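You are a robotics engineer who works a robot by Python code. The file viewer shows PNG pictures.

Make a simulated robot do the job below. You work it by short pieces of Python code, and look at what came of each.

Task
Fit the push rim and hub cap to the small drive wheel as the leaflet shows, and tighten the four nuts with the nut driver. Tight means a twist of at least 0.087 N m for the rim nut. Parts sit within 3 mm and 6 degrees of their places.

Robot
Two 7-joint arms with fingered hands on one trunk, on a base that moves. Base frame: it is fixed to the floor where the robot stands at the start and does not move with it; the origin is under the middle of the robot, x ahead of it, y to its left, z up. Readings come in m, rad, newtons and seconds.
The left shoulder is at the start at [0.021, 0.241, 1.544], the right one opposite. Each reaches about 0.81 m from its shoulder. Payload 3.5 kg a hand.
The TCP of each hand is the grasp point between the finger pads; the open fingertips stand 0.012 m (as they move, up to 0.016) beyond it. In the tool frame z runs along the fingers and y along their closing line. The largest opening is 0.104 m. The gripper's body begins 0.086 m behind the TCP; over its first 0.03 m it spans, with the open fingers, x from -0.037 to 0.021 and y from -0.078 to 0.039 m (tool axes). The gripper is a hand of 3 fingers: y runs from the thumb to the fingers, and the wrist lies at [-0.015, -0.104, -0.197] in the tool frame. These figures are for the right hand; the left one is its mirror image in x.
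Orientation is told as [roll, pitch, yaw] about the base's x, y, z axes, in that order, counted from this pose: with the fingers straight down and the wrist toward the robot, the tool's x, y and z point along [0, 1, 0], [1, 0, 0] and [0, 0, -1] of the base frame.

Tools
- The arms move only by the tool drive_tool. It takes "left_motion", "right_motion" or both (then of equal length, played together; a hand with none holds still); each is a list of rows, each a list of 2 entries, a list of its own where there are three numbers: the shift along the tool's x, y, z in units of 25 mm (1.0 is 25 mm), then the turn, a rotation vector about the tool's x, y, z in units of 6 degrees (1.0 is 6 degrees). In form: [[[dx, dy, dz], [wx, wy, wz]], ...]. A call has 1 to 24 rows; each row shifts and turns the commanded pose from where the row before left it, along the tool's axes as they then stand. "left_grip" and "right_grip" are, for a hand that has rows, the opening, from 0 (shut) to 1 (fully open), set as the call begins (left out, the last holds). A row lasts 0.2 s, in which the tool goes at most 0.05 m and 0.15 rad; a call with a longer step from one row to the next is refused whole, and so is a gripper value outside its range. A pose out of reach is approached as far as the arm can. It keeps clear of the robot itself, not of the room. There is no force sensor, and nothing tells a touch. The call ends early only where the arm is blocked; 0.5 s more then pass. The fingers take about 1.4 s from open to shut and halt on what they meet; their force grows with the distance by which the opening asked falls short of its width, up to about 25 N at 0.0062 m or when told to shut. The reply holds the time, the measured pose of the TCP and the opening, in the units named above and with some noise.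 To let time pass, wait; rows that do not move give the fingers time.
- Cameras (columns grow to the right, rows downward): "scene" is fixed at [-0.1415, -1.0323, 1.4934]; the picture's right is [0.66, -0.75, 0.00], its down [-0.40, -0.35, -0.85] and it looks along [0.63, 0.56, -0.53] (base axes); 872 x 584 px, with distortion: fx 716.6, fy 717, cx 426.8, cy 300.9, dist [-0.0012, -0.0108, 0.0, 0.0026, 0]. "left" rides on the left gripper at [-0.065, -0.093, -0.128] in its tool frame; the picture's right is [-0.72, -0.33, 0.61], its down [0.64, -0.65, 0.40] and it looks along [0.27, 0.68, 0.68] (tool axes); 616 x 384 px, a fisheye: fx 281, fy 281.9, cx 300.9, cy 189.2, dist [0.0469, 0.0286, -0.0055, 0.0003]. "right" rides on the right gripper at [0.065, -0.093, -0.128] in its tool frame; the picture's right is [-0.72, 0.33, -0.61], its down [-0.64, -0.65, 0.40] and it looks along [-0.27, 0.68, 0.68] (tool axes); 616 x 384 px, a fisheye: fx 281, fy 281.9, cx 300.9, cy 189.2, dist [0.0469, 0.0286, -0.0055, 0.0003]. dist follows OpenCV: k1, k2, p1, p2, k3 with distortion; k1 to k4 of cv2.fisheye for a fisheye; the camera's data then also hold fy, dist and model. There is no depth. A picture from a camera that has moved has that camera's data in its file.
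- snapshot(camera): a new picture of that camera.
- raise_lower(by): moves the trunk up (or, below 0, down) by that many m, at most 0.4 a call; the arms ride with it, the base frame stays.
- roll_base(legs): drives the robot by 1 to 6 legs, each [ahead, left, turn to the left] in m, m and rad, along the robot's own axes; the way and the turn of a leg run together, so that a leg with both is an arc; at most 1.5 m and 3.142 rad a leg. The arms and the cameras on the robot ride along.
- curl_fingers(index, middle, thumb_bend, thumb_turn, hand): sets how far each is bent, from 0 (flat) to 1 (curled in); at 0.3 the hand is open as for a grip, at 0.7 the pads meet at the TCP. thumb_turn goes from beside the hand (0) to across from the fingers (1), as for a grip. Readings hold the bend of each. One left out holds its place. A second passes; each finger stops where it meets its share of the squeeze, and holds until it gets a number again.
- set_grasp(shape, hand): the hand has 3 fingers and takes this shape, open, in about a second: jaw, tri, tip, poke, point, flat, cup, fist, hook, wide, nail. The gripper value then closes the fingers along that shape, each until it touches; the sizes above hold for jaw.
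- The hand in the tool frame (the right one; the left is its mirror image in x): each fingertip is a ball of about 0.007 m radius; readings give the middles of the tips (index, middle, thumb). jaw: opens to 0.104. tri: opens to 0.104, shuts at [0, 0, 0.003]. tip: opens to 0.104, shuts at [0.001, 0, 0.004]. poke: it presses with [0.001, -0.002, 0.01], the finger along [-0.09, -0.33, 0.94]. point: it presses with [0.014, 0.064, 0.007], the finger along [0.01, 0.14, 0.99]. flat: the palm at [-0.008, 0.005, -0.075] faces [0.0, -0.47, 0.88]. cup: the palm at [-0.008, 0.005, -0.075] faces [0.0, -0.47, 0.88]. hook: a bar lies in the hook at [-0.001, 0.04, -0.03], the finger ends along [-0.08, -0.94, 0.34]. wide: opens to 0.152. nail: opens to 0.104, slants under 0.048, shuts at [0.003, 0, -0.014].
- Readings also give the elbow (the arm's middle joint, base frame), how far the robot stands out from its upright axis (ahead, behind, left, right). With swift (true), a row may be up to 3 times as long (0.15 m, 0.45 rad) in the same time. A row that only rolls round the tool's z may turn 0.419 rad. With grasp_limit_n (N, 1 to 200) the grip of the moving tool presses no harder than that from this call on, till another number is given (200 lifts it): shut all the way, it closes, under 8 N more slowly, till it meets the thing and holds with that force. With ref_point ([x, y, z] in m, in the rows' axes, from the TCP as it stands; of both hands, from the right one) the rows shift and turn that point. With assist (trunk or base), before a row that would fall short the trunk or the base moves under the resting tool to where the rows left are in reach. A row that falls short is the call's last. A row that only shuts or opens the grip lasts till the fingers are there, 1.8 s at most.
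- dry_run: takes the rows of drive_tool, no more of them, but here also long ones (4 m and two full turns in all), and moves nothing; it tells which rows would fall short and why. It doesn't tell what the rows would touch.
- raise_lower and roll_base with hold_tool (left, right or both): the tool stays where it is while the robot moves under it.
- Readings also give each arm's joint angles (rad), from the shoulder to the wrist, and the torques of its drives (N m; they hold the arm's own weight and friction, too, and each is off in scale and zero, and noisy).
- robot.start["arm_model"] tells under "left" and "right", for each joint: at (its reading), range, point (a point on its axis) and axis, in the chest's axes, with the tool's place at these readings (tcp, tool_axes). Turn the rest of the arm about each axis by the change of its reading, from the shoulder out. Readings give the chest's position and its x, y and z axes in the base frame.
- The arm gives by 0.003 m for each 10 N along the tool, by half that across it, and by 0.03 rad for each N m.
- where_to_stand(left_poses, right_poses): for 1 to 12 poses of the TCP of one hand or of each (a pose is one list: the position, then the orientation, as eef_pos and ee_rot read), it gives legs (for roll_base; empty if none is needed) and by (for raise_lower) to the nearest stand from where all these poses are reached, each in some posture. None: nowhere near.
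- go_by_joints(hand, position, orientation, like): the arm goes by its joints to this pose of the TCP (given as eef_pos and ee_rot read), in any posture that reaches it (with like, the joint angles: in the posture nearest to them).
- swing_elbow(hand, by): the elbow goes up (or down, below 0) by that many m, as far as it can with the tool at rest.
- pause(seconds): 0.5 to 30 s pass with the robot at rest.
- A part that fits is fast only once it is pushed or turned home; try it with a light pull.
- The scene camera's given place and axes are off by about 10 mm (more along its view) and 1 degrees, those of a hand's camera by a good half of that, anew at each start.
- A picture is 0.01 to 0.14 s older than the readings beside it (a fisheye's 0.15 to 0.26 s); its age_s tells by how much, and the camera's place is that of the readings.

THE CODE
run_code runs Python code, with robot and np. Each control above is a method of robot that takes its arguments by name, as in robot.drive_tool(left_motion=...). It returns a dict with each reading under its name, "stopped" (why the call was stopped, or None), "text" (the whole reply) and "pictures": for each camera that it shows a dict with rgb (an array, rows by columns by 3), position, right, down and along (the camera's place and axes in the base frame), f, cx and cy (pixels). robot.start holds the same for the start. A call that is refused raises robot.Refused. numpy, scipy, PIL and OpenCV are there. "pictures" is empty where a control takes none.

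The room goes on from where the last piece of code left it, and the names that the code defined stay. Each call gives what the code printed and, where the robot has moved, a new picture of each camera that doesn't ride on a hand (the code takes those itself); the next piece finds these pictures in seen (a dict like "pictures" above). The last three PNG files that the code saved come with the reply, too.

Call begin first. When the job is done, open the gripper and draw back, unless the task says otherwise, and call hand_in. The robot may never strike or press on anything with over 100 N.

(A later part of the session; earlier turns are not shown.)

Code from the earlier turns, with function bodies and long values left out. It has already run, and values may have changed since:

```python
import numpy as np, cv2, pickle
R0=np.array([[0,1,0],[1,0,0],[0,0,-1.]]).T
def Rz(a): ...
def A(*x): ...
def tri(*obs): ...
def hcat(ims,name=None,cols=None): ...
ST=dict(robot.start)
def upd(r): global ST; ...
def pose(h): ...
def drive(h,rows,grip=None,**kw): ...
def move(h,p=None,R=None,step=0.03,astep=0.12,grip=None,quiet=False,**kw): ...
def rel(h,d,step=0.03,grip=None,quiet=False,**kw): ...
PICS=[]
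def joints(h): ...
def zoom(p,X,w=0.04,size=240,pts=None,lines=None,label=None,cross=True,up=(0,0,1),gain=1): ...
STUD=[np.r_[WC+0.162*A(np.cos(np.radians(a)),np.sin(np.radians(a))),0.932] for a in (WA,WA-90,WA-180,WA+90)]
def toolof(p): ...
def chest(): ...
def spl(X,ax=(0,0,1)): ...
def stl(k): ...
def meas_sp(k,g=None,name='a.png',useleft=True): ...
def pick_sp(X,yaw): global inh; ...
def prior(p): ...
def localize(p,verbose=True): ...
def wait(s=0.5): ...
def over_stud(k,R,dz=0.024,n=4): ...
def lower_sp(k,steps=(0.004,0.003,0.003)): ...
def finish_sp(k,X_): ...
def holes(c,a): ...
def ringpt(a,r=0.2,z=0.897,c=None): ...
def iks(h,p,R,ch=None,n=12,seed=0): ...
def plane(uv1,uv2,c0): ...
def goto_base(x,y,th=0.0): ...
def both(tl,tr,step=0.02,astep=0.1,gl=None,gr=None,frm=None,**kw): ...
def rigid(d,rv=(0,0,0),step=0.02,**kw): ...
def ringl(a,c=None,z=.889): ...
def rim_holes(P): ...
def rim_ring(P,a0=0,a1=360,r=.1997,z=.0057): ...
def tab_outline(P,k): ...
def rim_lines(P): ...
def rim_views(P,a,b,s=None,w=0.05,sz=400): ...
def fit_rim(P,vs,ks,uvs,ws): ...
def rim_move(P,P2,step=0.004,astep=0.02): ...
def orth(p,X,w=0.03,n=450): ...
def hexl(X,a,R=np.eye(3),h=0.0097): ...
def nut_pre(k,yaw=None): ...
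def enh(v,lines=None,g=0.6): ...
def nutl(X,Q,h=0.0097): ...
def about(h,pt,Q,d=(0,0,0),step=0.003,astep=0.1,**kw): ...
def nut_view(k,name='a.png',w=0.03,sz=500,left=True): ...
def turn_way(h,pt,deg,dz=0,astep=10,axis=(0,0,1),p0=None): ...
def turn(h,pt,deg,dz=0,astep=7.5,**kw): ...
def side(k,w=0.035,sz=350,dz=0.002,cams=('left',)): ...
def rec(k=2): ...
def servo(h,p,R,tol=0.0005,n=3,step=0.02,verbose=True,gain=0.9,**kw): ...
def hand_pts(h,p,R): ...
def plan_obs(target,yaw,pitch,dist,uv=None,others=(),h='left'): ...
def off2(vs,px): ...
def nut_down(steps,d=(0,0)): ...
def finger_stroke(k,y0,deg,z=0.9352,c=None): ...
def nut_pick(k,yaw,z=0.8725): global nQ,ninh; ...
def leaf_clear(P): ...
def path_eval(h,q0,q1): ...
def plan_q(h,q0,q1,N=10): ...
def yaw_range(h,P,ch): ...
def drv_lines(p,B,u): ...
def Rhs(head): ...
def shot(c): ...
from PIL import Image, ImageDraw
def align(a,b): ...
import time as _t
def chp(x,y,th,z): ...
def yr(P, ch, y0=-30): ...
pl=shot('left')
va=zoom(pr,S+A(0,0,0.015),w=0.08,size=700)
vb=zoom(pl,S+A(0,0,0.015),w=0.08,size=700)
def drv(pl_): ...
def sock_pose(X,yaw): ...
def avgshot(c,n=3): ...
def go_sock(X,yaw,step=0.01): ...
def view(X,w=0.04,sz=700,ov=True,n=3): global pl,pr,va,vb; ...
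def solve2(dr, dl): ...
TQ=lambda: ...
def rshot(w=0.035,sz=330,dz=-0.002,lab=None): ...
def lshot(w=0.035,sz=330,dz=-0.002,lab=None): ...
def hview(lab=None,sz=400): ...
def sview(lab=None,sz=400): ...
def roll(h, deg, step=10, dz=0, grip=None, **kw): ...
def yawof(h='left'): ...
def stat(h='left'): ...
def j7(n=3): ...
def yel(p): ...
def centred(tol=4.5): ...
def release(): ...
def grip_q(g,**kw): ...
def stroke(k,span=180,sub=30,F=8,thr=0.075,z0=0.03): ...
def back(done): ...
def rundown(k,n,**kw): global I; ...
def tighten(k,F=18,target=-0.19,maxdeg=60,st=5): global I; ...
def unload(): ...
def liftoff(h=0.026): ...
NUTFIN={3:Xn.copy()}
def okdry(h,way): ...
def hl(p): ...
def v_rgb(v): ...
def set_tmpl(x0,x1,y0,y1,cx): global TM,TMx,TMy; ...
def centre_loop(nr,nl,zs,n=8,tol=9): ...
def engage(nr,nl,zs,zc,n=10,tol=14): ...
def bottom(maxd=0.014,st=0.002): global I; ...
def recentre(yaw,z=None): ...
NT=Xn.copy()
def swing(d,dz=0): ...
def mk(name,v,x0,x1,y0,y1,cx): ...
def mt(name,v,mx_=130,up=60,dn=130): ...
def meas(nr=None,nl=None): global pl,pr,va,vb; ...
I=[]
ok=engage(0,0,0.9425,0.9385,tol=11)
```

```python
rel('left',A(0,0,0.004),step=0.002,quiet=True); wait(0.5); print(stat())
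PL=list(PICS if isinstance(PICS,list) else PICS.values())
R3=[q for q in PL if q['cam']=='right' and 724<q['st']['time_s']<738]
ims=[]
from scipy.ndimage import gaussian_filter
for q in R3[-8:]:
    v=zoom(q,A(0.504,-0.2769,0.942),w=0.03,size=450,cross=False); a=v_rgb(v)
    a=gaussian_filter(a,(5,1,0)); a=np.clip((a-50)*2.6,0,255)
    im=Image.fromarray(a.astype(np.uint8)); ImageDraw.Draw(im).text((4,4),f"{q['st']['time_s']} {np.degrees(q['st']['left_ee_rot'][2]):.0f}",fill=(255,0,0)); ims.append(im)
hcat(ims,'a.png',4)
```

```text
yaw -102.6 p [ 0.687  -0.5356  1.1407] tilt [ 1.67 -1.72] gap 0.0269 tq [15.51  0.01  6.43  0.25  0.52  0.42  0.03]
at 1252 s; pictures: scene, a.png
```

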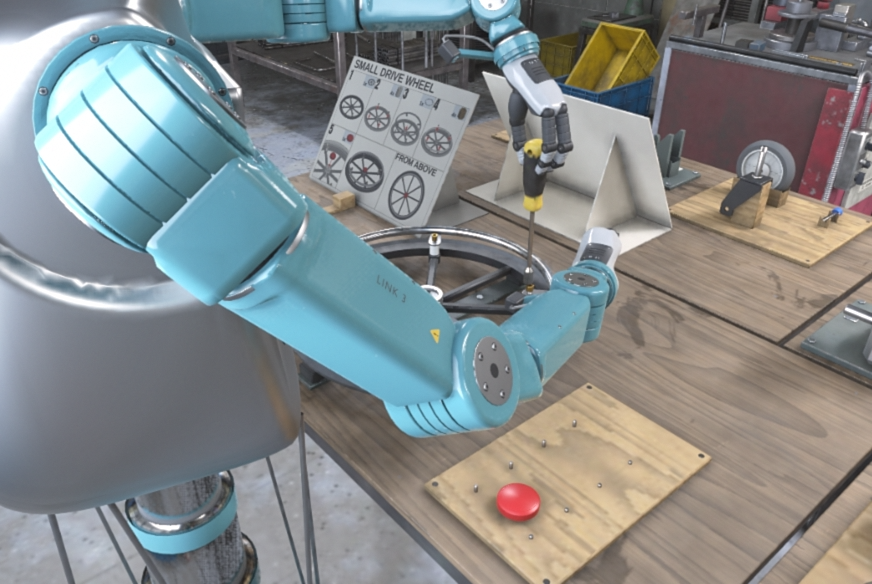

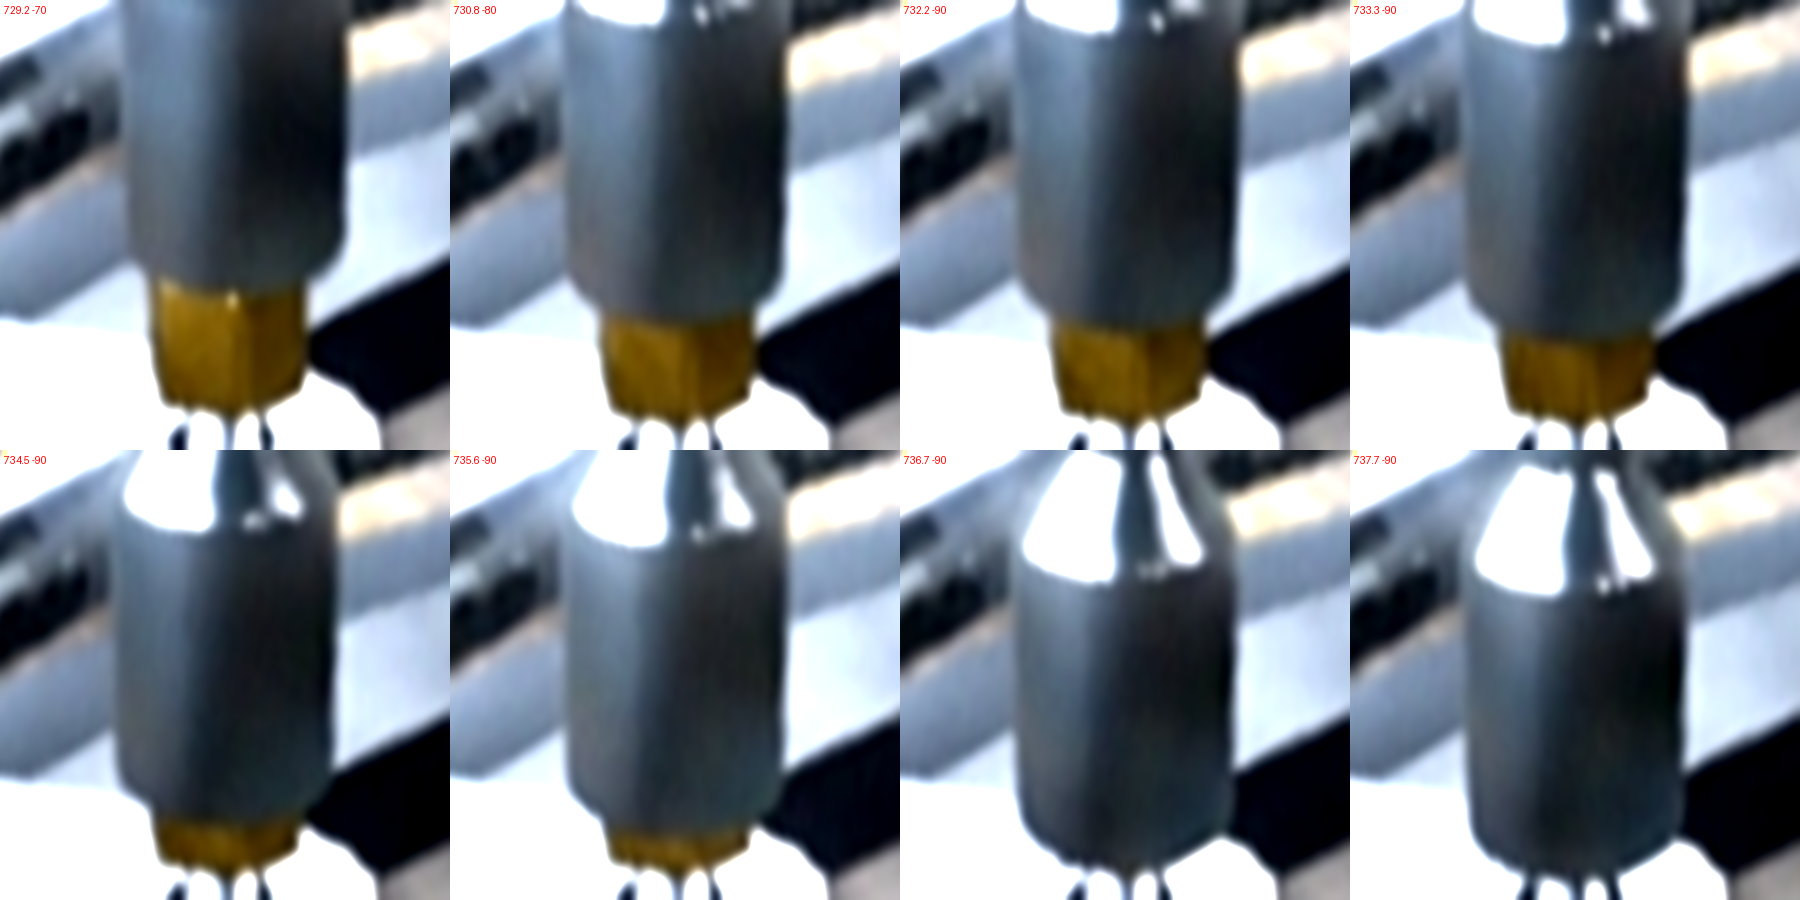

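```python
def shoulder_y(v,x0=285,x1=335):
    a=v_rgb(v).min(2)[:300,x0:x1].max(1); i=np.where(a>205)[0]
    return int(i.max()) if len(i) else -1
def creep_on(ytop,n=24,tol=9,ygoal=None,base=None):
    # ytop: shoulder row when resting on the nut's top
    base=np.array(ST['left_joint torques']) if base is None else base
    for i in range(n):
        dr,dl,dy,mx=meas(); ys=shoulder_y(va); dt=np.array(ST['left_joint torques'])-base; load=-(dt[0]+dt[2])
        print(f'dr {dr:.0f} dl {dl:.0f} y {ys} m {mx:.2f} load {load:.1f} gap',ST['left_finger_gap'])
        if mx<0.6: return 'lost'
        if ys>ytop+45: return 'on'
        d=np.clip(solve2(dr,dl),-0.005,0.005)
        if load>1.3:
            if ys>ytop+18: return 'leadin'
            mv=A(0,0,0.0018)
        elif ys>ytop+15: mv=A(0,0,-0.0012)
        elif abs(dr)<tol and abs(dl)<tol: mv=-d*0.6+A(0,0,-0.0014)
        else: mv=-d*0.8+A(0,0,np.clip((ys-(ytop-22))/15.6*0.001*0.6,-0.002,0.0015))
        rel('left',mv,step=0.002,quiet=True); wait(0.5)
    return 'n'
turn('left',A(0,0,0.004),3,astep=2); wait(0.6)
print(creep_on(72))
hcat([enh(va,None,0.8),enh(vb,None,0.8)],'a.png')
```

```text
turned to [  1.9  -1.3 -99.7] pt [ 0.687  -0.5354  1.1344] gap 0.0269 tq [15.19, 0.41, 6.29, 0.5, 0.41, 0.51, 0.06]
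dr -53 dl -28 y 18 m 0.96 load -0.0 gap 0.0269
dr -8 dl 0 y 59 m 0.94 load -0.2 gap 0.0268
dr 14 dl -11 y 68 m 0.95 load 0.8 gap 0.0268
dr -13 dl 29 y 75 m 0.96 load -0.2 gap 0.0268
dr 9 dl -13 y 47 m 0.95 load -0.0 gap 0.0268
dr 4 dl -6 y 50 m 0.95 load -0.1 gap 0.0268
dr -4 dl -6 y 71 m 0.94 load 0.2 gap 0.0268
dr 0 dl -1 y 73 m 0.96 load 2.6 gap 0.0268
dr 0 dl 2 y 72 m 0.95 load 0.9 gap 0.0256
dr 0 dl 2 y 77 m 0.95 load 2.6 gap 0.0255
dr 10 dl 60 y 94 m 0.96 load 0.1 gap 0.0256
dr 14 dl 48 y 89 m 0.96 load 2.1 gap 0.0257
dr 23 dl 51 y 60 m 0.96 load -0.4 gap 0.0257
dr -5 dl -7 y 28 m 0.96 load 0.4 gap 0.0257
dr 2 dl -6 y 58 m 0.96 load -0.3 gap 0.0257
dr 10 dl 6 y 90 m 0.94 load -0.1 gap 0.0257
dr 10 dl 4 y 114 m 0.94 load -0.2 gap 0.0257
dr 10 dl 5 y 138 m 0.94 load -0.3 gap 0.0257
on
at 1271 s; pictures: scene, a.png
```

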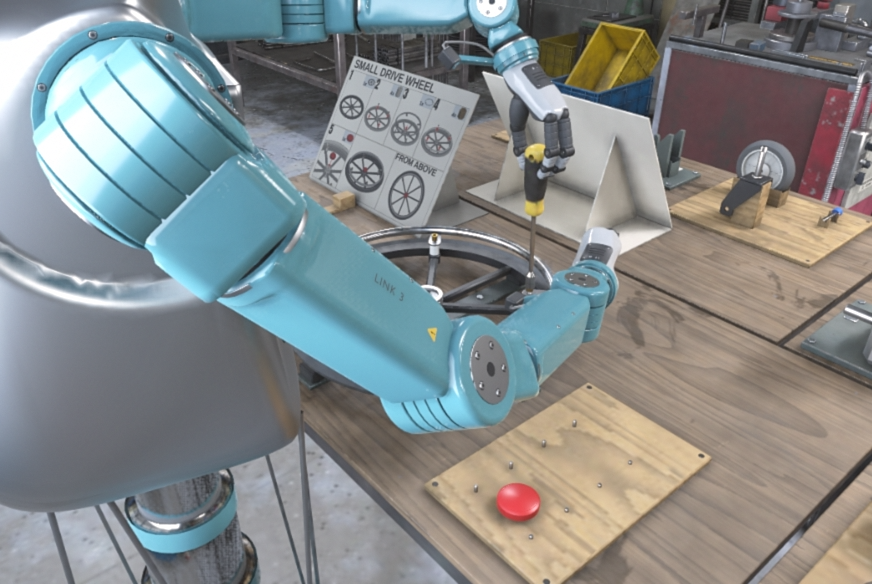

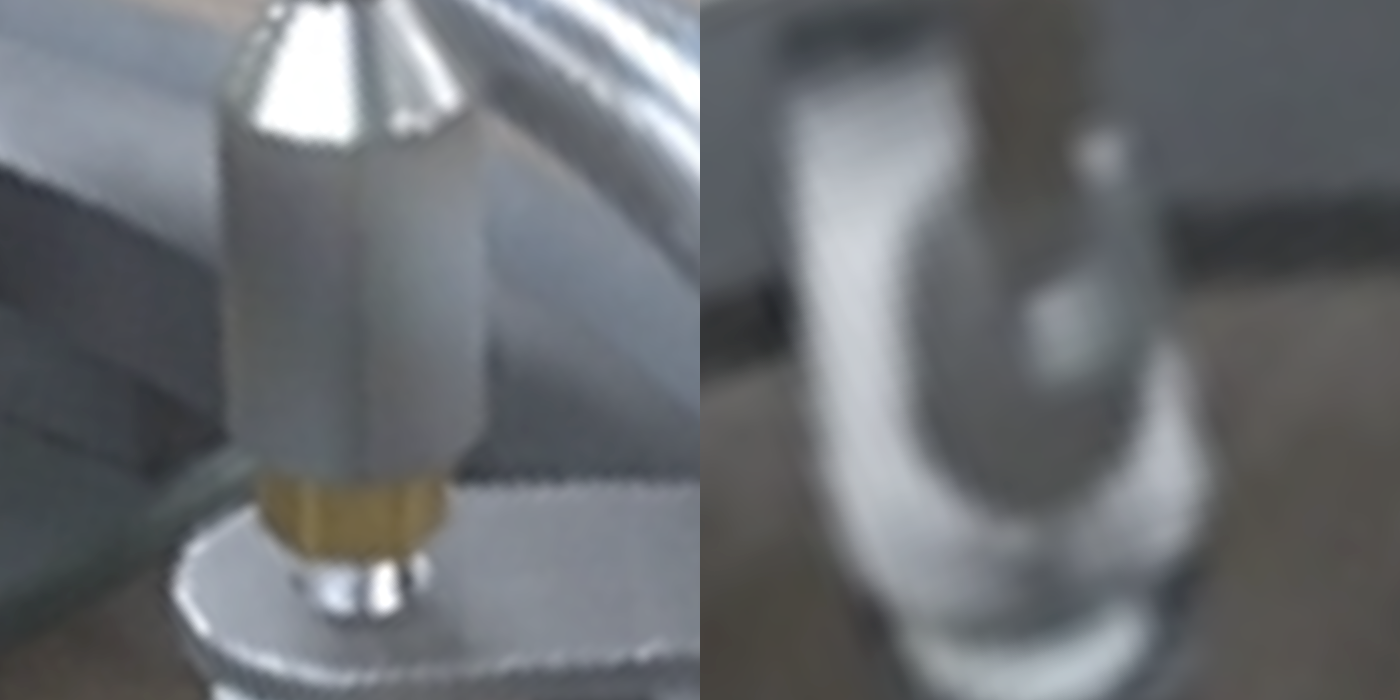

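```python
def bottom(maxd=0.011,fine=0.004):
    global I
    base=np.array(ST['left_joint torques']); I=[]; d=0
    while d<maxd:
        s=0.002 if d<fine else 0.001
        rel('left',A(0,0,-s),step=0.001,quiet=True); wait(0.5); d+=s
        dt=np.array(ST['left_joint torques'])-base
        print(round(d*1000),np.round(pose('left')[0],4),np.round(dt,2))
        hit=dt[0]+dt[2]<-1.3
        I.append(rshot(sz=300,dz=-0.006,lab=round(d*1000)))
        if hit: break
    I=I[-3:]; I.append(hview(sz=300)); I.append(sview(sz=300))
    hcat(I,'a.png',len(I))
bottom(); print(stat())
```

```text
2 [ 0.6884 -0.5376  1.1309] [ 0.02 -0.01 -0.01  0.02 -0.03 -0.03  0.  ]
4 [ 0.6885 -0.5365  1.1291] [ 0.01  0.05 -0.06  0.03 -0.03 -0.02 -0.01]
5 [ 0.6885 -0.5365  1.1287] [-0.27 -0.13 -0.04 -0.03 -0.06 -0.02 -0.02]
6 [ 0.6885 -0.5387  1.1264] [-0.02  0.23 -0.03 -0.01 -0.05 -0.01 -0.01]
7 [ 0.6876 -0.5371  1.126 ] [-0.11  0.04 -0.05  0.01 -0.04 -0.03 -0.02]
8 [ 0.6879 -0.5374  1.1249] [-0.24 -0.25 -0.05  0.05 -0.07 -0.04 -0.01]
9 [ 0.6875 -0.5367  1.1244] [-1.56  0.76 -1.16 -0.03 -0.27 -0.23 -0.04]
yaw -99.6 p [ 0.6875 -0.5367  1.1244] tilt [ 1.72 -1.86] gap 0.0251 tq [13.88  0.75  5.35  0.27  0.24  0.2   0.  ]
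at 1278 s; pictures: scene, a.png
```

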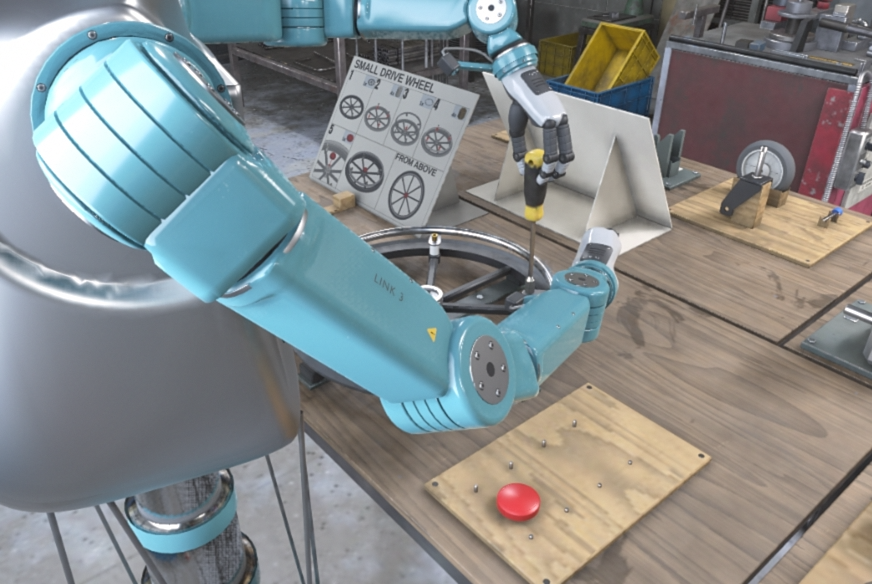

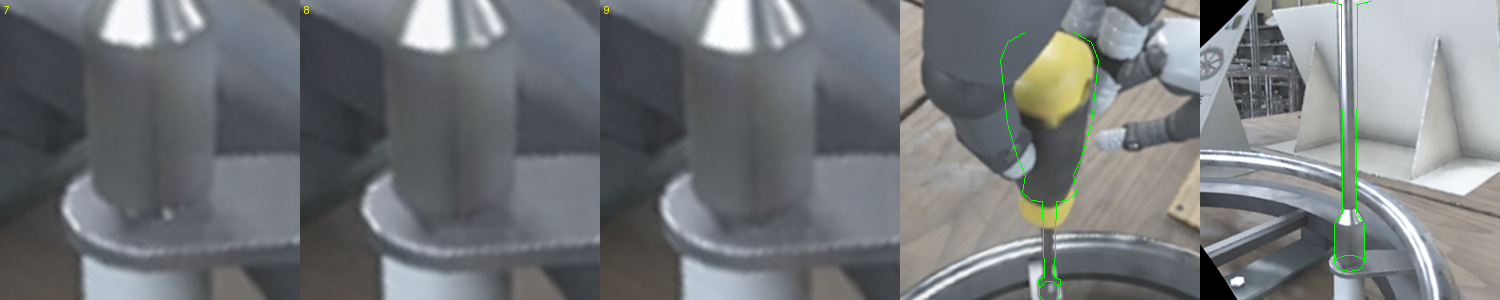

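```python
rel('left',A(0.0015,-0.0035,0.001),step=0.001); release(); wait(0.6); print(centred(20))
recentre(-97,1.1228); print(stat(),centred(20))
recentre(-97,1.1228); print(stat(),centred(20))
I=[hview('rec',sz=300)]
res,done=stroke(1,span=23,sub=23)
if res=='ok':
    I.append(hview('end',sz=300)); joints('left'); back(180); I.append(hview('back',sz=300)); print(stat(),centred()); joints('left')
I.append(sview(sz=300)); I.append(rshot(sz=300,dz=-0.006))
hcat(I,'a.png',len(I))
```

```text
left at [ 0.6886 -0.5424  1.1242] moved mm [ 1.1 -5.7 -0.2] gap 0.025
(np.True_, array([3.7, 2.6]))
left at [ 0.6898 -0.5406  1.1243] err mm [1.3 1.5 1. ] deg [-0.13 -0.09 -0.12] gap 0.0573
yaw -97.1 p [ 0.6899 -0.5405  1.1242] tilt [ 0.23 -0.03] gap 0.0573 tq [14.72  0.52  5.95  0.28  0.4   0.34  0.01] (np.True_, array([1.2, 1.5]))
left at [ 0.6879 -0.5414  1.1233] err mm [-0.3  0.2  0.7] deg [-0.02 -0.3  -0.15] gap 0.0573
yaw -97.1 p [ 0.6879 -0.5415  1.1233] tilt [ 0.23 -0.03] gap 0.0573 tq [15.03 -0.22  5.97  0.25  0.39  0.34  0.03] (np.True_, array([-1.2,  2.5]))
c [-1.1  2.6] gap 0.0251 0.0238 j7 [0.01] total 35 ok
left q [1.447, 0.339, -1.333, 0.775, 1.96, -1.401, -1.309] tq [17.14, -0.52, 5.4, 0.57, 0.87, 0.05, 0.01] elbow [0.5455, -0.27, 1.3216] chest [0.1336, -0.4327, 1.3632] base [0.1239, -0.4275, -0.417]
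yaw 60.0 p [ 0.6891 -0.5431  1.1221] tilt [-0.04  0.16] gap 0.0589 tq [15.52 -0.18  3.89 -0.34 -0.51 -0.36  0.02] (np.False_, array([-0.2, -4.6]))
left q [1.529, -0.009, -1.581, 0.836, 1.021, -1.939, 2.232] tq [15.52, -0.18, 3.89, -0.34, -0.51, -0.36, 0.02] elbow [0.5124, -0.3711, 1.3372] chest [0.1335, -0.4328, 1.363] base [0.1239, -0.4275, -0.417]
at 1294 s; pictures: scene, a.png
```

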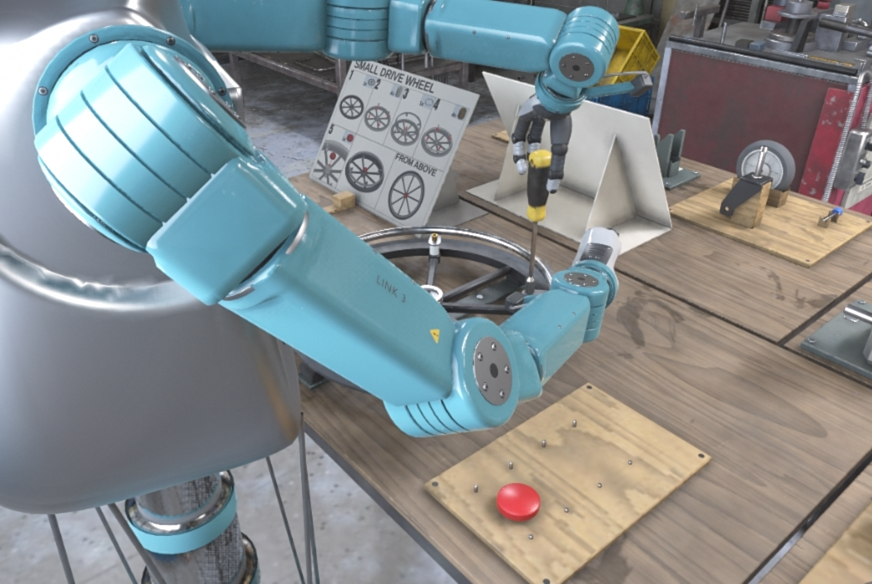

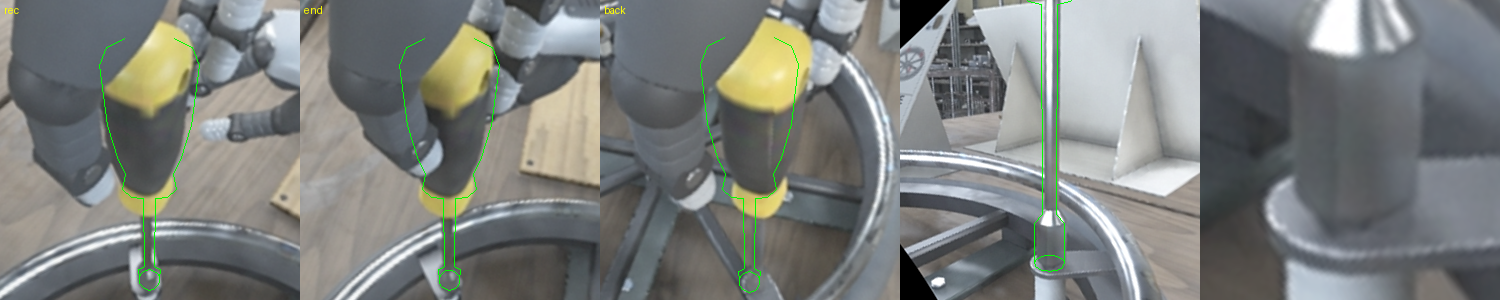

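```python
NT=NT+A(0.0015,0.0003,0)
rel('left',A(0.0027,0.0008,0),step=0.001); wait(0.5); print(centred())
t0=_t.time(); res,done=rundown(1,5); print(_t.time()-t0)
hcat([hview(sz=400),sview(sz=400)],'b.png')
```

```text
left at [ 0.6905 -0.5399  1.1221] moved mm [1.4 3.2 0. ] gap 0.0589
(np.True_, array([ 1.1, -1.3]))
c [ 1.2 -1.4] gap 0.028 0.0262 j7 [0.08, 0.08, 0.07, 0.08, 0.06, 0.06] total 215 ok
c [ 1.2 -0.8] gap 0.0247 0.0245 j7 [0.07, 0.07, 0.04, 0.06, 0.03, -0.01] total 395 ok
c [ 2. -1.] gap 0.0277 0.0261 j7 [0.07, 0.07, 0.06, -0.01, -0.01, 0.07] total 575 ok
c [ 1.4 -1.9] gap 0.0249 0.0259 j7 [0.07, 0.04, 0.0, 0.0, 0.03, 0.07] total 755 ok
c [ 1.7 -1.6] gap 0.0253 0.0252 j7 [0.05, 0.06, 0.04, 0.01, 0.04, 0.06] total 935 ok
yaw 59.9 p [ 0.6908 -0.5418  1.1219] tilt [-0.4   0.23] gap 0.0595 tq [15.87  0.29  3.6  -1.66 -0.55 -0.33 -0.01]
161.36495280265808
at 1369 s; pictures: scene, a.png, b.png
```

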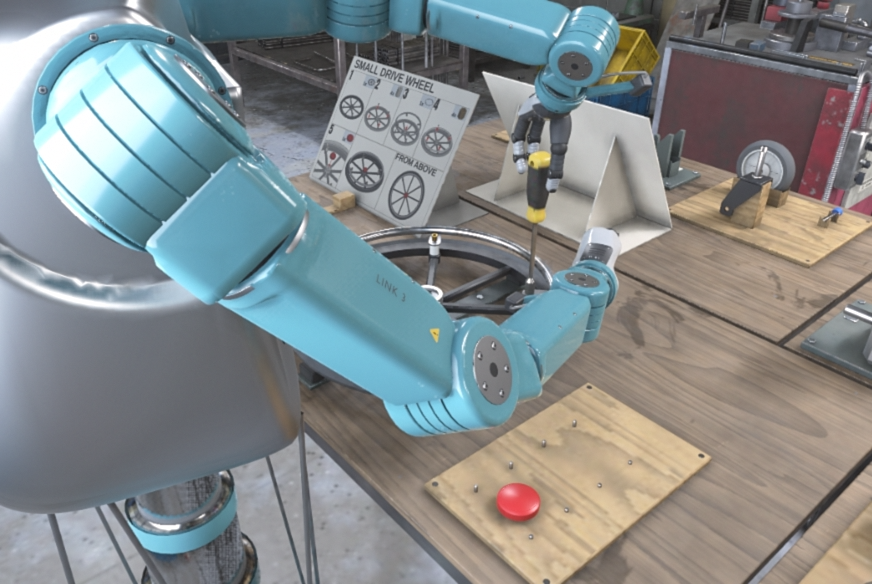

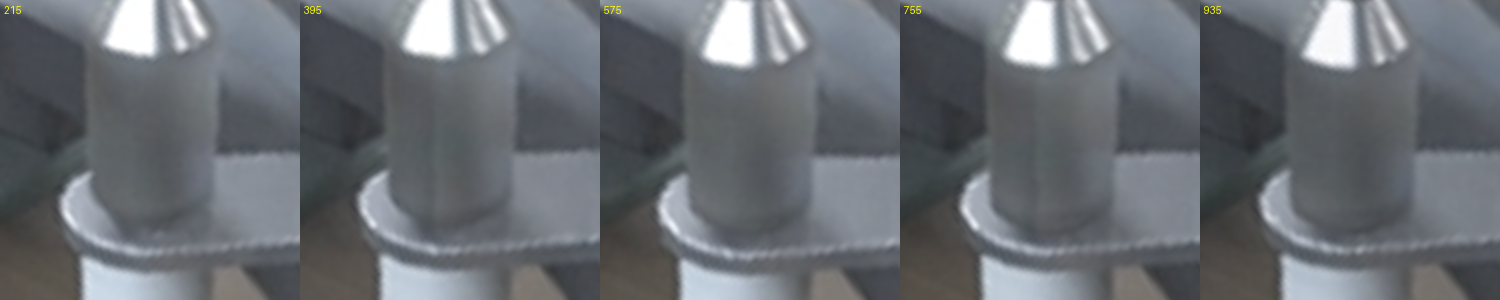

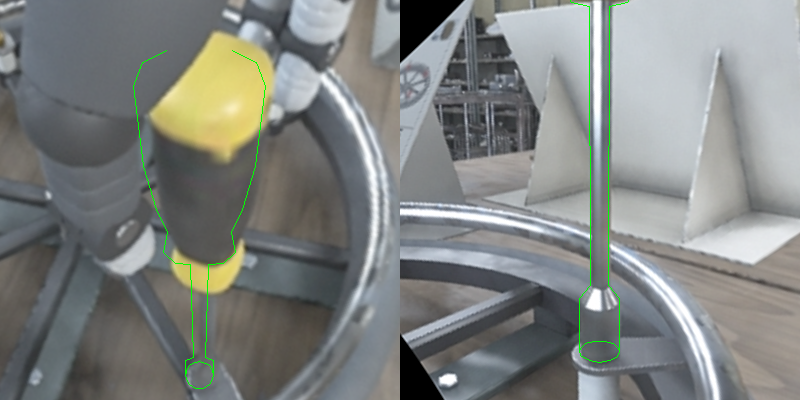

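```python
t0=_t.time(); res,done=rundown(1,6); print(_t.time()-t0)
```

```text
c [ 2.8 -1.4] gap 0.0263 0.0258 j7 [0.01, 0.06, 0.01, 0.0, 0.01, 0.06] total 1115 ok
c [ 1.6 -0.4] gap 0.0255 0.0238 j7 [0.02, 0.0, 0.02, 0.06, 0.03, 0.06] total 1295 ok
c [2.  0.4] gap 0.0254 0.0253 j7 [0.03, 0.07, 0.06, 0.08, 0.01, 0.07] total 1475 ok
c [ 2.2 -0.1] gap 0.0253 0.0235 j7 [0.07, 0.07, 0.07, 0.07, -0.01, 0.04] total 1655 ok
c [ 1.3 -0.6] gap 0.0241 0.0233 j7 [0.02, 0.0, -0.065] total 1745 torque
yaw -29.6 p [ 0.692  -0.5412  1.1213] tilt [0.08 0.02] gap 0.0233 tq [15.6  -1.11  7.41 -1.68 -0.62  0.44 -0.07]
172.40948152542114
at 1436 s; pictures: scene, a.png
```

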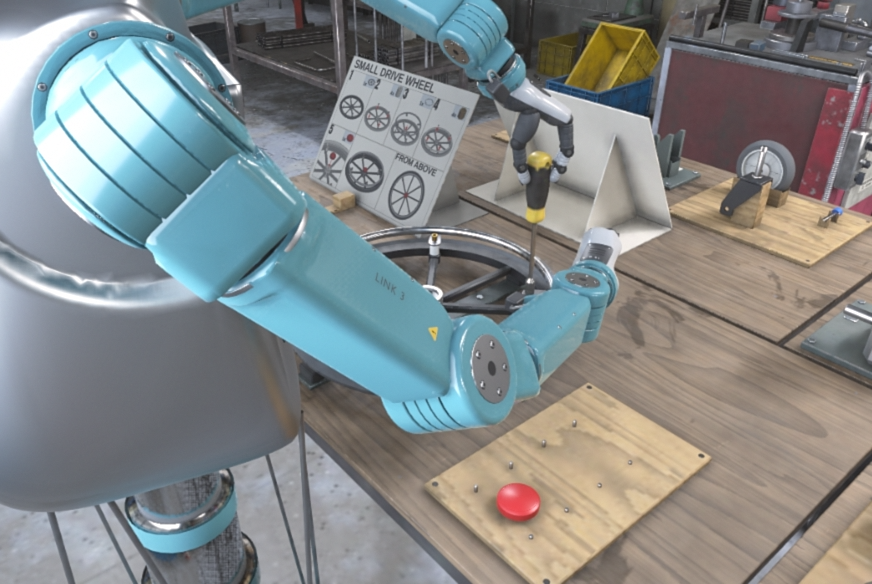

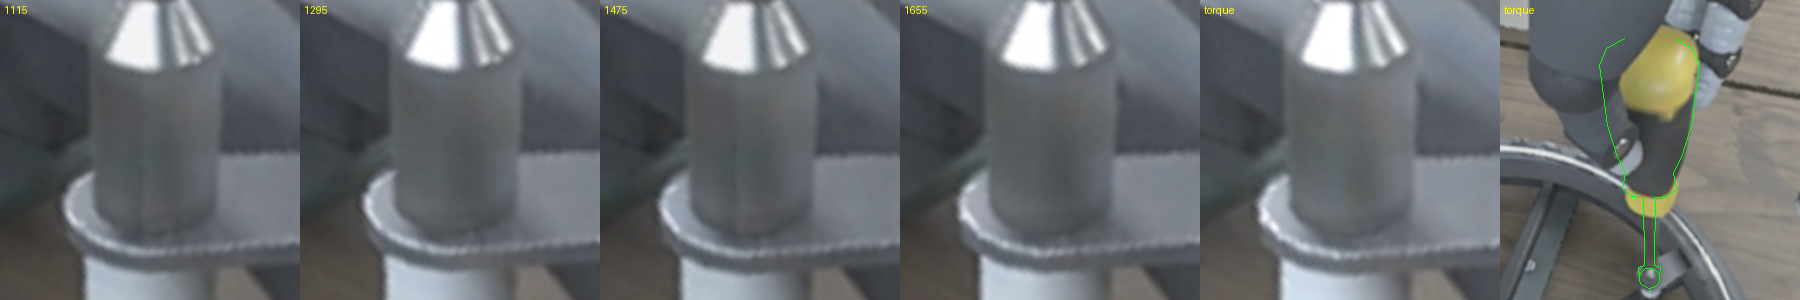

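```python
back(12); print(stat(),centred(),j7(2))
im0=hview('before',sz=300)
done=tighten(1,maxdeg=85)
hcat([im0]+I[::2]+I[-1:],'a.png',min(6,len(I[::2])+2))
```

```text
yaw -17.8 p [ 0.6911 -0.54    1.1209] tilt [-0.02  0.13] gap 0.0579 tq [14.26 -0.32  6.01 -1.77 -0.51  0.11  0.  ] (np.True_, array([ 0.5, -0.4])) 0.015
yaw -17.8 p [ 0.691  -0.54    1.1213] tilt [-0.02  0.13] gap 0.0238 tq [15.03 -0.19  6.52 -2.05 -0.55  0.11  0.  ] 0.025
[(5, -0.025, 0.023), (10, -0.085, 0.0238), (15, -0.09, 0.0232), (20, -0.12, 0.0232), (25, -0.12, 0.0232), (30, -0.13, 0.0232), (35, -0.13, 0.0236), (40, -0.195, 0.0236)]
yaw -57.4 p [ 0.6911 -0.5407  1.1223] tilt [-0.15  0.24] gap 0.0236 tq [14.19 -0.29  6.23 -1.59 -0.25  0.37 -0.2 ]
at 1459 s; pictures: scene, a.png
```

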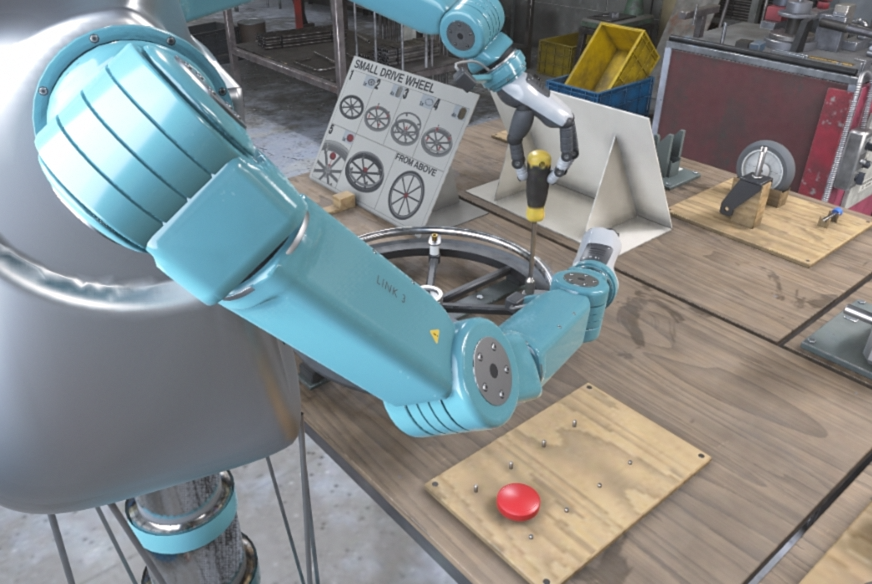

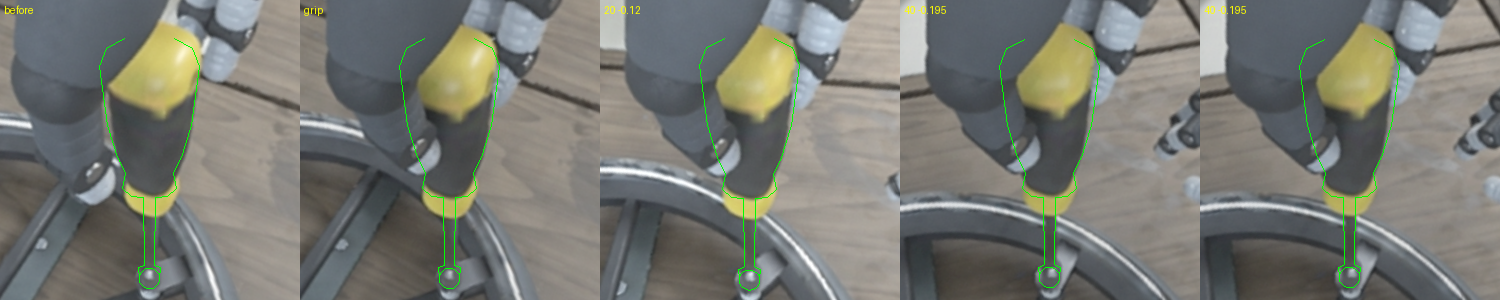

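```python
for i in range(3):
    roll('left',5,step=2.5); print(j7(2),end=' ')
print(stat())
unload(); drive('left',[[[0,0,0.04],[0,0,0]]]); release(); wait(0.5); print(centred())
grip_q(0.0,grasp_limit_n=12); wait(0.5); print(stat(),ST['left_fingertips'])
liftoff()
view(NT+A(0,0,-0.002),w=0.06,ov=True)
```

```text
-0.225 -0.18 -0.18 yaw -72.2 p [ 0.6896 -0.54    1.1223] tilt [-0.05  0.16] gap 0.0224 tq [13.92 -0.49  6.1  -0.92  0.07  0.24 -0.19]
unwind -0.1; unwind -0.075; unwind -0.005; 
(np.True_, array([0.9, 0.4]))
yaw -65.4 p [ 0.6913 -0.5405  1.1215] tilt [-0.02  0.05] gap 0.0247 tq [14.44 -0.44  6.58 -1.6  -0.02  0.56  0.03] [[-0.0088, 0.0186, 0.0037], [0.0086, 0.0189, 0.0039], [-0.0004, -0.0221, 0.0026]]
yaw -65.4 p [ 0.6902 -0.5402  1.1244] tilt [-0.02  0.05] gap 0.0247 tq [14.51 -0.87  6.74 -1.65 -0.03  0.62  0.03]
yaw -65.4 p [ 0.6901 -0.5401  1.1283] tilt [-0.02  0.05] gap 0.0247 tq [14.45 -1.02  6.76 -1.55 -0.04  0.62  0.03]
yaw -65.4 p [ 0.6918 -0.5398  1.1353] tilt [0.08 0.1 ] gap 0.0237 tq [14.52 -0.81  6.82 -1.7  -0.02  0.66  0.03]
yaw -65.4 p [ 0.6913 -0.5402  1.1471] tilt [0.08 0.1 ] gap 0.0237 tq [14.31 -0.88  6.84 -1.78 -0.02  0.65  0.03]
socket model [ 0.6838 -0.5385  0.9501] axis [-0.0434  0.0014 -0.9991]
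at 1480 s; pictures: scene, a.png
```

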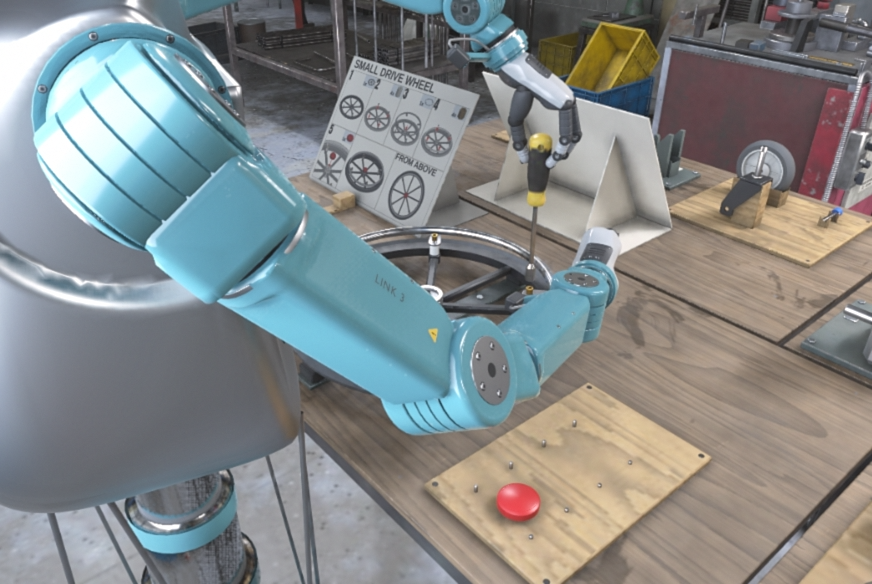

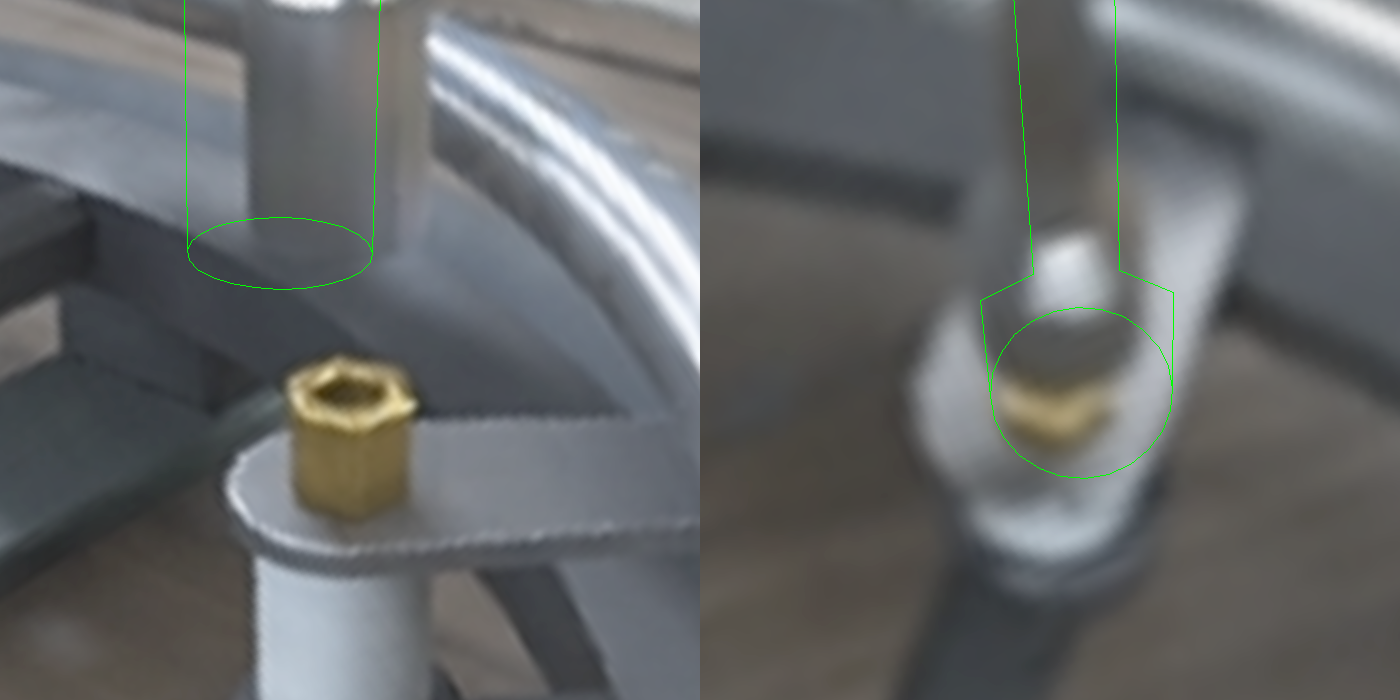

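```python
Xs,e1=tri((va,(338,222)),(vb,(362,300))); Xn,e2=tri((va,(351,394)),(vb,(355,378))); print(Xs,e1,Xn,e2); NUTFIN[1]=Xn.copy()
tl,Rl_=toolof(pl); sk_l=Rl_.T@(Xs-tl); print(sk_l)
rel('left',A(0,0,0.04),step=0.01); rel('right',A(0,0,0.035),step=0.02)
x,y,th=ST['robot x, y, heading']; tx,ty,tt=0.138,-0.335,np.radians(-16)
dx,dy=tx-x,ty-y; ah=np.cos(th)*dx+np.sin(th)*dy; lf=-np.sin(th)*dx+np.cos(th)*dy
print(ah,lf,tt-th)
r=robot.roll_base(legs=[[float(ah),float(lf),0],[0,0,float(tt-th)]]); upd(r); print(r['stopped'],ST['robot x, y, heading']); print(stat(),pose('right')[0])
```

```text
[ 0.6907 -0.5407  0.9508] [9.1 9.1] [ 0.6908 -0.5406  0.9341] [5.9 5.9]
[-0.0026  0.001   0.1958]
left at [ 0.6903 -0.5396  1.1865] moved mm [-1.   0.6 39.4] gap 0.0241
right at [ 0.7038 -0.6477  1.0294] moved mm [ 1.   1.  36.1] gap 0.0194
-0.024572546012739598 0.09028427317341482 0.13774731968090725
None [0.1371, -0.3333, -0.275]
yaw -57.7 p [ 0.7149 -0.3686  1.1877] tilt [-0.27 -0.1 ] gap 0.0241 tq [14.9  -1.14  6.97 -1.94  0.02  0.66  0.02] [ 0.7422 -0.4737  1.0292]
at 1485 s; pictures: scene
```

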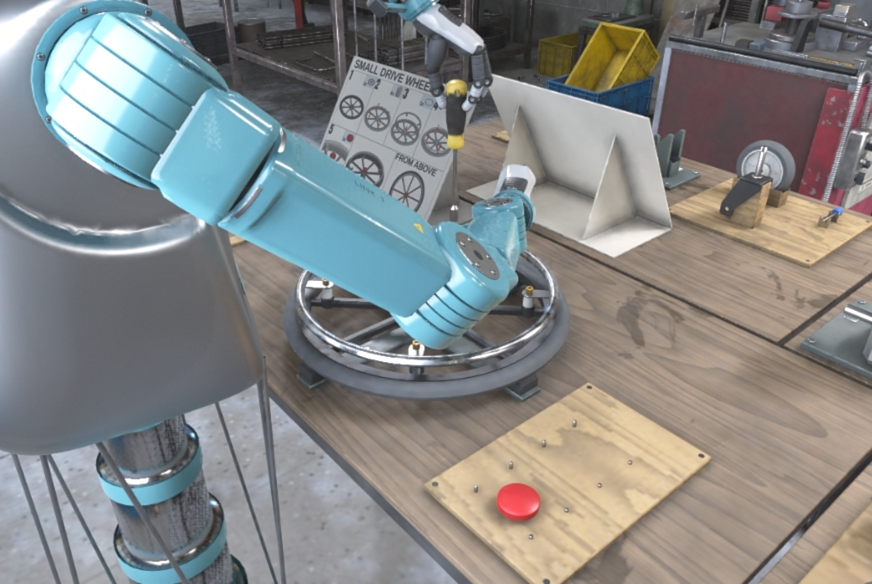

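```python
k=0; S=A(STUD[k][0],STUD[k][1],0.94); NT=A(S[0],S[1],0.9398)
P=A(S[0],S[1],1.187)
if okdry('left',[(P,Rz(-75)@R0)]):
    move('left',P,Rz(-75)@R0,step=0.02)
print([ (y,okdry('left',[(P-A(0,0,0.065),Rz(-75)@R0),(P-A(0,0,0.065),Rz(y)@R0)])) for y in (60,70,80,-110,-120,-128)])
for yw,d in ((12,0.19),(8,0.19),(10,0.21),(0,0.21)):
    o=plan_obs(S,yw,-44,d,(100,195),h='right')
    way=[(o[0]+A(0,0,0.03),o[1]),(o[0],o[1])]
    if okdry('right',way):
        for P_,R_ in way: move('right',P_,R_,step=0.02)
        break
joints('right')
go_sock(NT+A(0,0,0.022),-75,step=0.007)
wait(0.7); print(stat()); joints('left')
view(NT+A(0,0,0.008),w=0.06,ov=False)
```

```text
left at [ 0.73   -0.3159  1.1859] err mm [-0.4 -0.5 -1.1] deg [-0.14  0.08  0.06] gap 0.0241
left hand would fall short: row 4 (row 4: the arm is stretched; short by 0.001 m and 0.052 rad; the last pose is in reach with the trunk moved by -0.05 m; with assist the robot looks for a place from which the rows are in reach)
left fingertips at the last pose, as now bent (base frame): [[0.713, -0.323, 1.12], [0.726, -0.335, 1.119], [0.743, -0.3, 1.12]]
[(60, True), (70, True), (80, True), (-110, True), (-120, True), (-128, False)]
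P [ 0.7362 -0.4253  0.9939] cam [ 0.5805 -0.3941  1.0262] az 28.0 el 27.0 ik 0.0001 [ 0.78  0.07 -1.24  1.04  2.2   0.43 -1.37] leaf 0.262 minz 0.981 other []
right at [ 0.736  -0.4275  1.0236] err mm [-0.2 -2.2 -0.3] deg [ 0.16 -0.15 -0.13] gap 0.0194
right at [ 0.7362 -0.4242  0.9939] err mm [ 0.   1.1 -0. ] deg [-0.1   0.27 -0.01] gap 0.0194
right q [0.819, 0.077, -1.304, 1.035, 2.232, 0.461, -1.34] tq [15.24, -2.96, 3.5, 5.12, -0.31, 0.1, 0.01] elbow [0.3128, -0.631, 1.1536] chest [0.1475, -0.3382, 1.3643] base [0.1371, -0.3333, -0.275]
left at [ 0.7291 -0.3163  1.1576] err mm [ 0.5 -0.9  0. ] deg [ 0.1  -0.21 -0.01] gap 0.0241
yaw -74.9 p [ 0.7289 -0.316   1.1575] tilt [0.77 0.68] gap 0.0241 tq [14.47 -0.75  6.81 -1.16  0.33  0.53  0.03]
left q [1.705, 0.707, -1.751, 1.339, 1.963, -0.895, -0.527] tq [14.47, -0.75, 6.81, -1.16, 0.33, 0.53, 0.03] elbow [0.518, -0.0111, 1.3789] chest [0.148, -0.3387, 1.3602] base [0.1371, -0.3333, -0.275]
socket model [ 0.7308 -0.315   0.9611] axis [-0.0011  0.0015 -1.    ]
at 1490 s; pictures: scene, a.png
```

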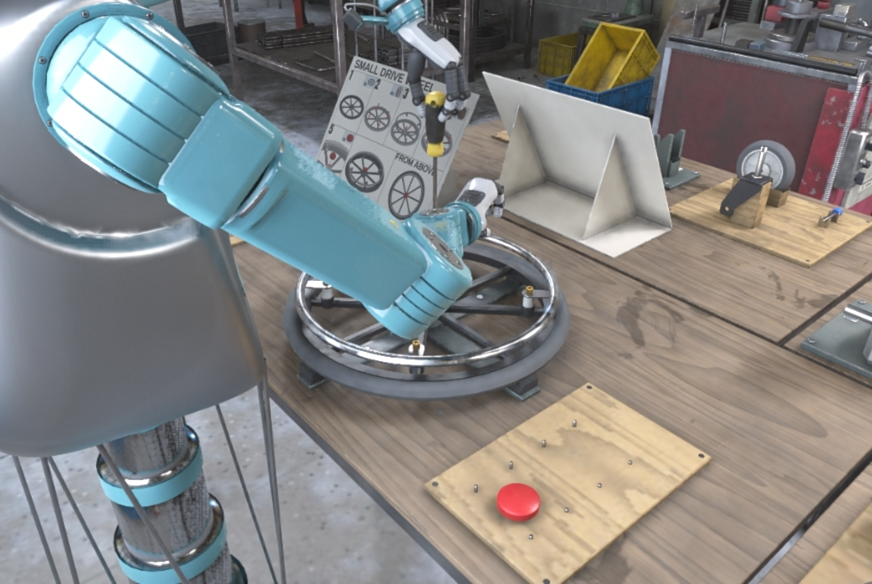

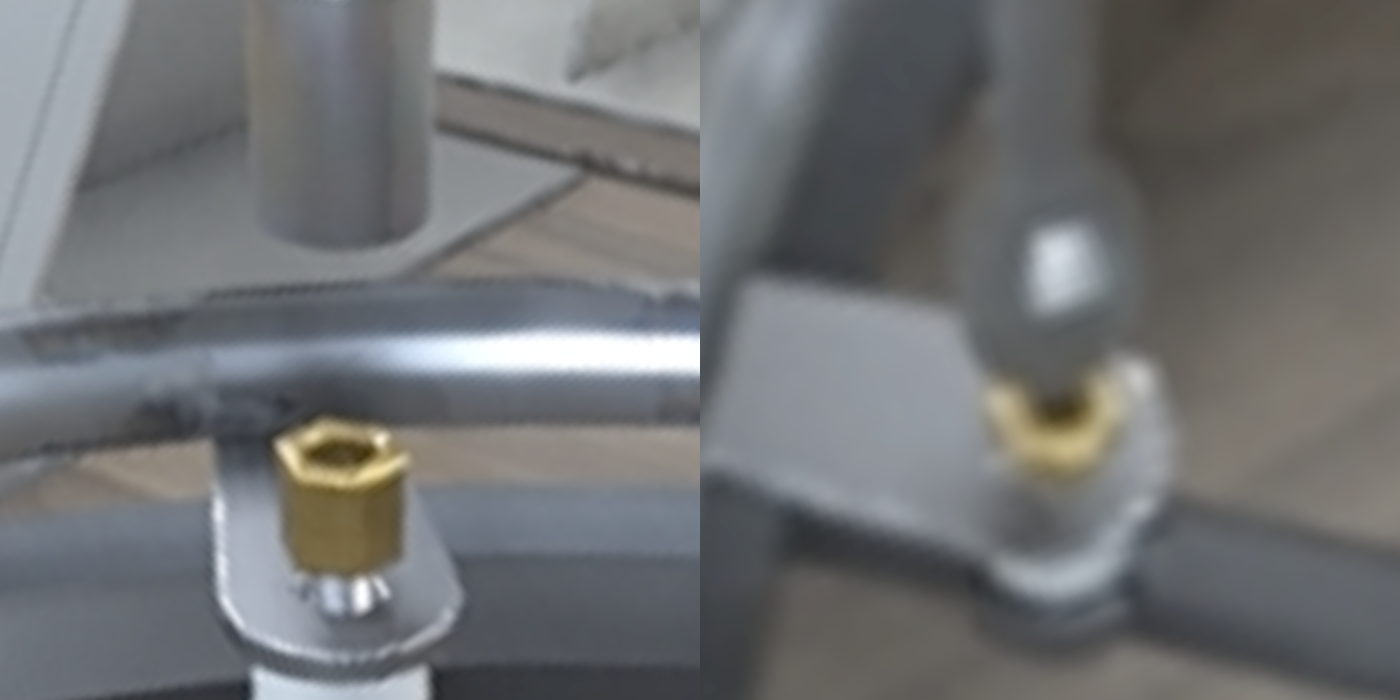

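```python
Xn,e2=tri((va,(342,453)),(vb,(355,407))); Xs,e1=tri((va,(342,217)),(vb,(348,315))); print(Xn,e2,Xs,e1)
tl,Rl_=toolof(pl); sk_l=Rl_.T@(Xs-tl); print(sk_l)
NT=Xn.copy()
turn('left',A(0,0,0.004),10,astep=3)
rel('left',A(0,0,NT[2]+0.007-Xs[2]),step=0.003); wait(0.7); print(stat())
view(NT+A(0,0,0.002),ov=False)
```

```text
[ 0.7288 -0.3149  0.9381] [6.6 6.5] [ 0.7298 -0.3148  0.96  ] [2.4 2.4]
[-0.0036  0.0006  0.1969]
turned to [  0.9   0.6 -65. ] pt [ 0.7302 -0.3155  1.1543] gap 0.0241 tq [14.42, -1.53, 6.97, -1.65, 0.21, 0.62, 0.0]
left at [ 0.7288 -0.3144  1.1433] moved mm [ -1.4   1.2 -15. ] gap 0.0241
yaw -65.1 p [ 0.729  -0.3146  1.1431] tilt [0.54 0.88] gap 0.0241 tq [13.9  -0.94  7.   -1.38  0.13  0.65  0.  ]
socket model [ 0.7304 -0.3133  0.9457] axis [-0.0069  0.005  -1.    ]
at 1493 s; pictures: scene, a.png
```

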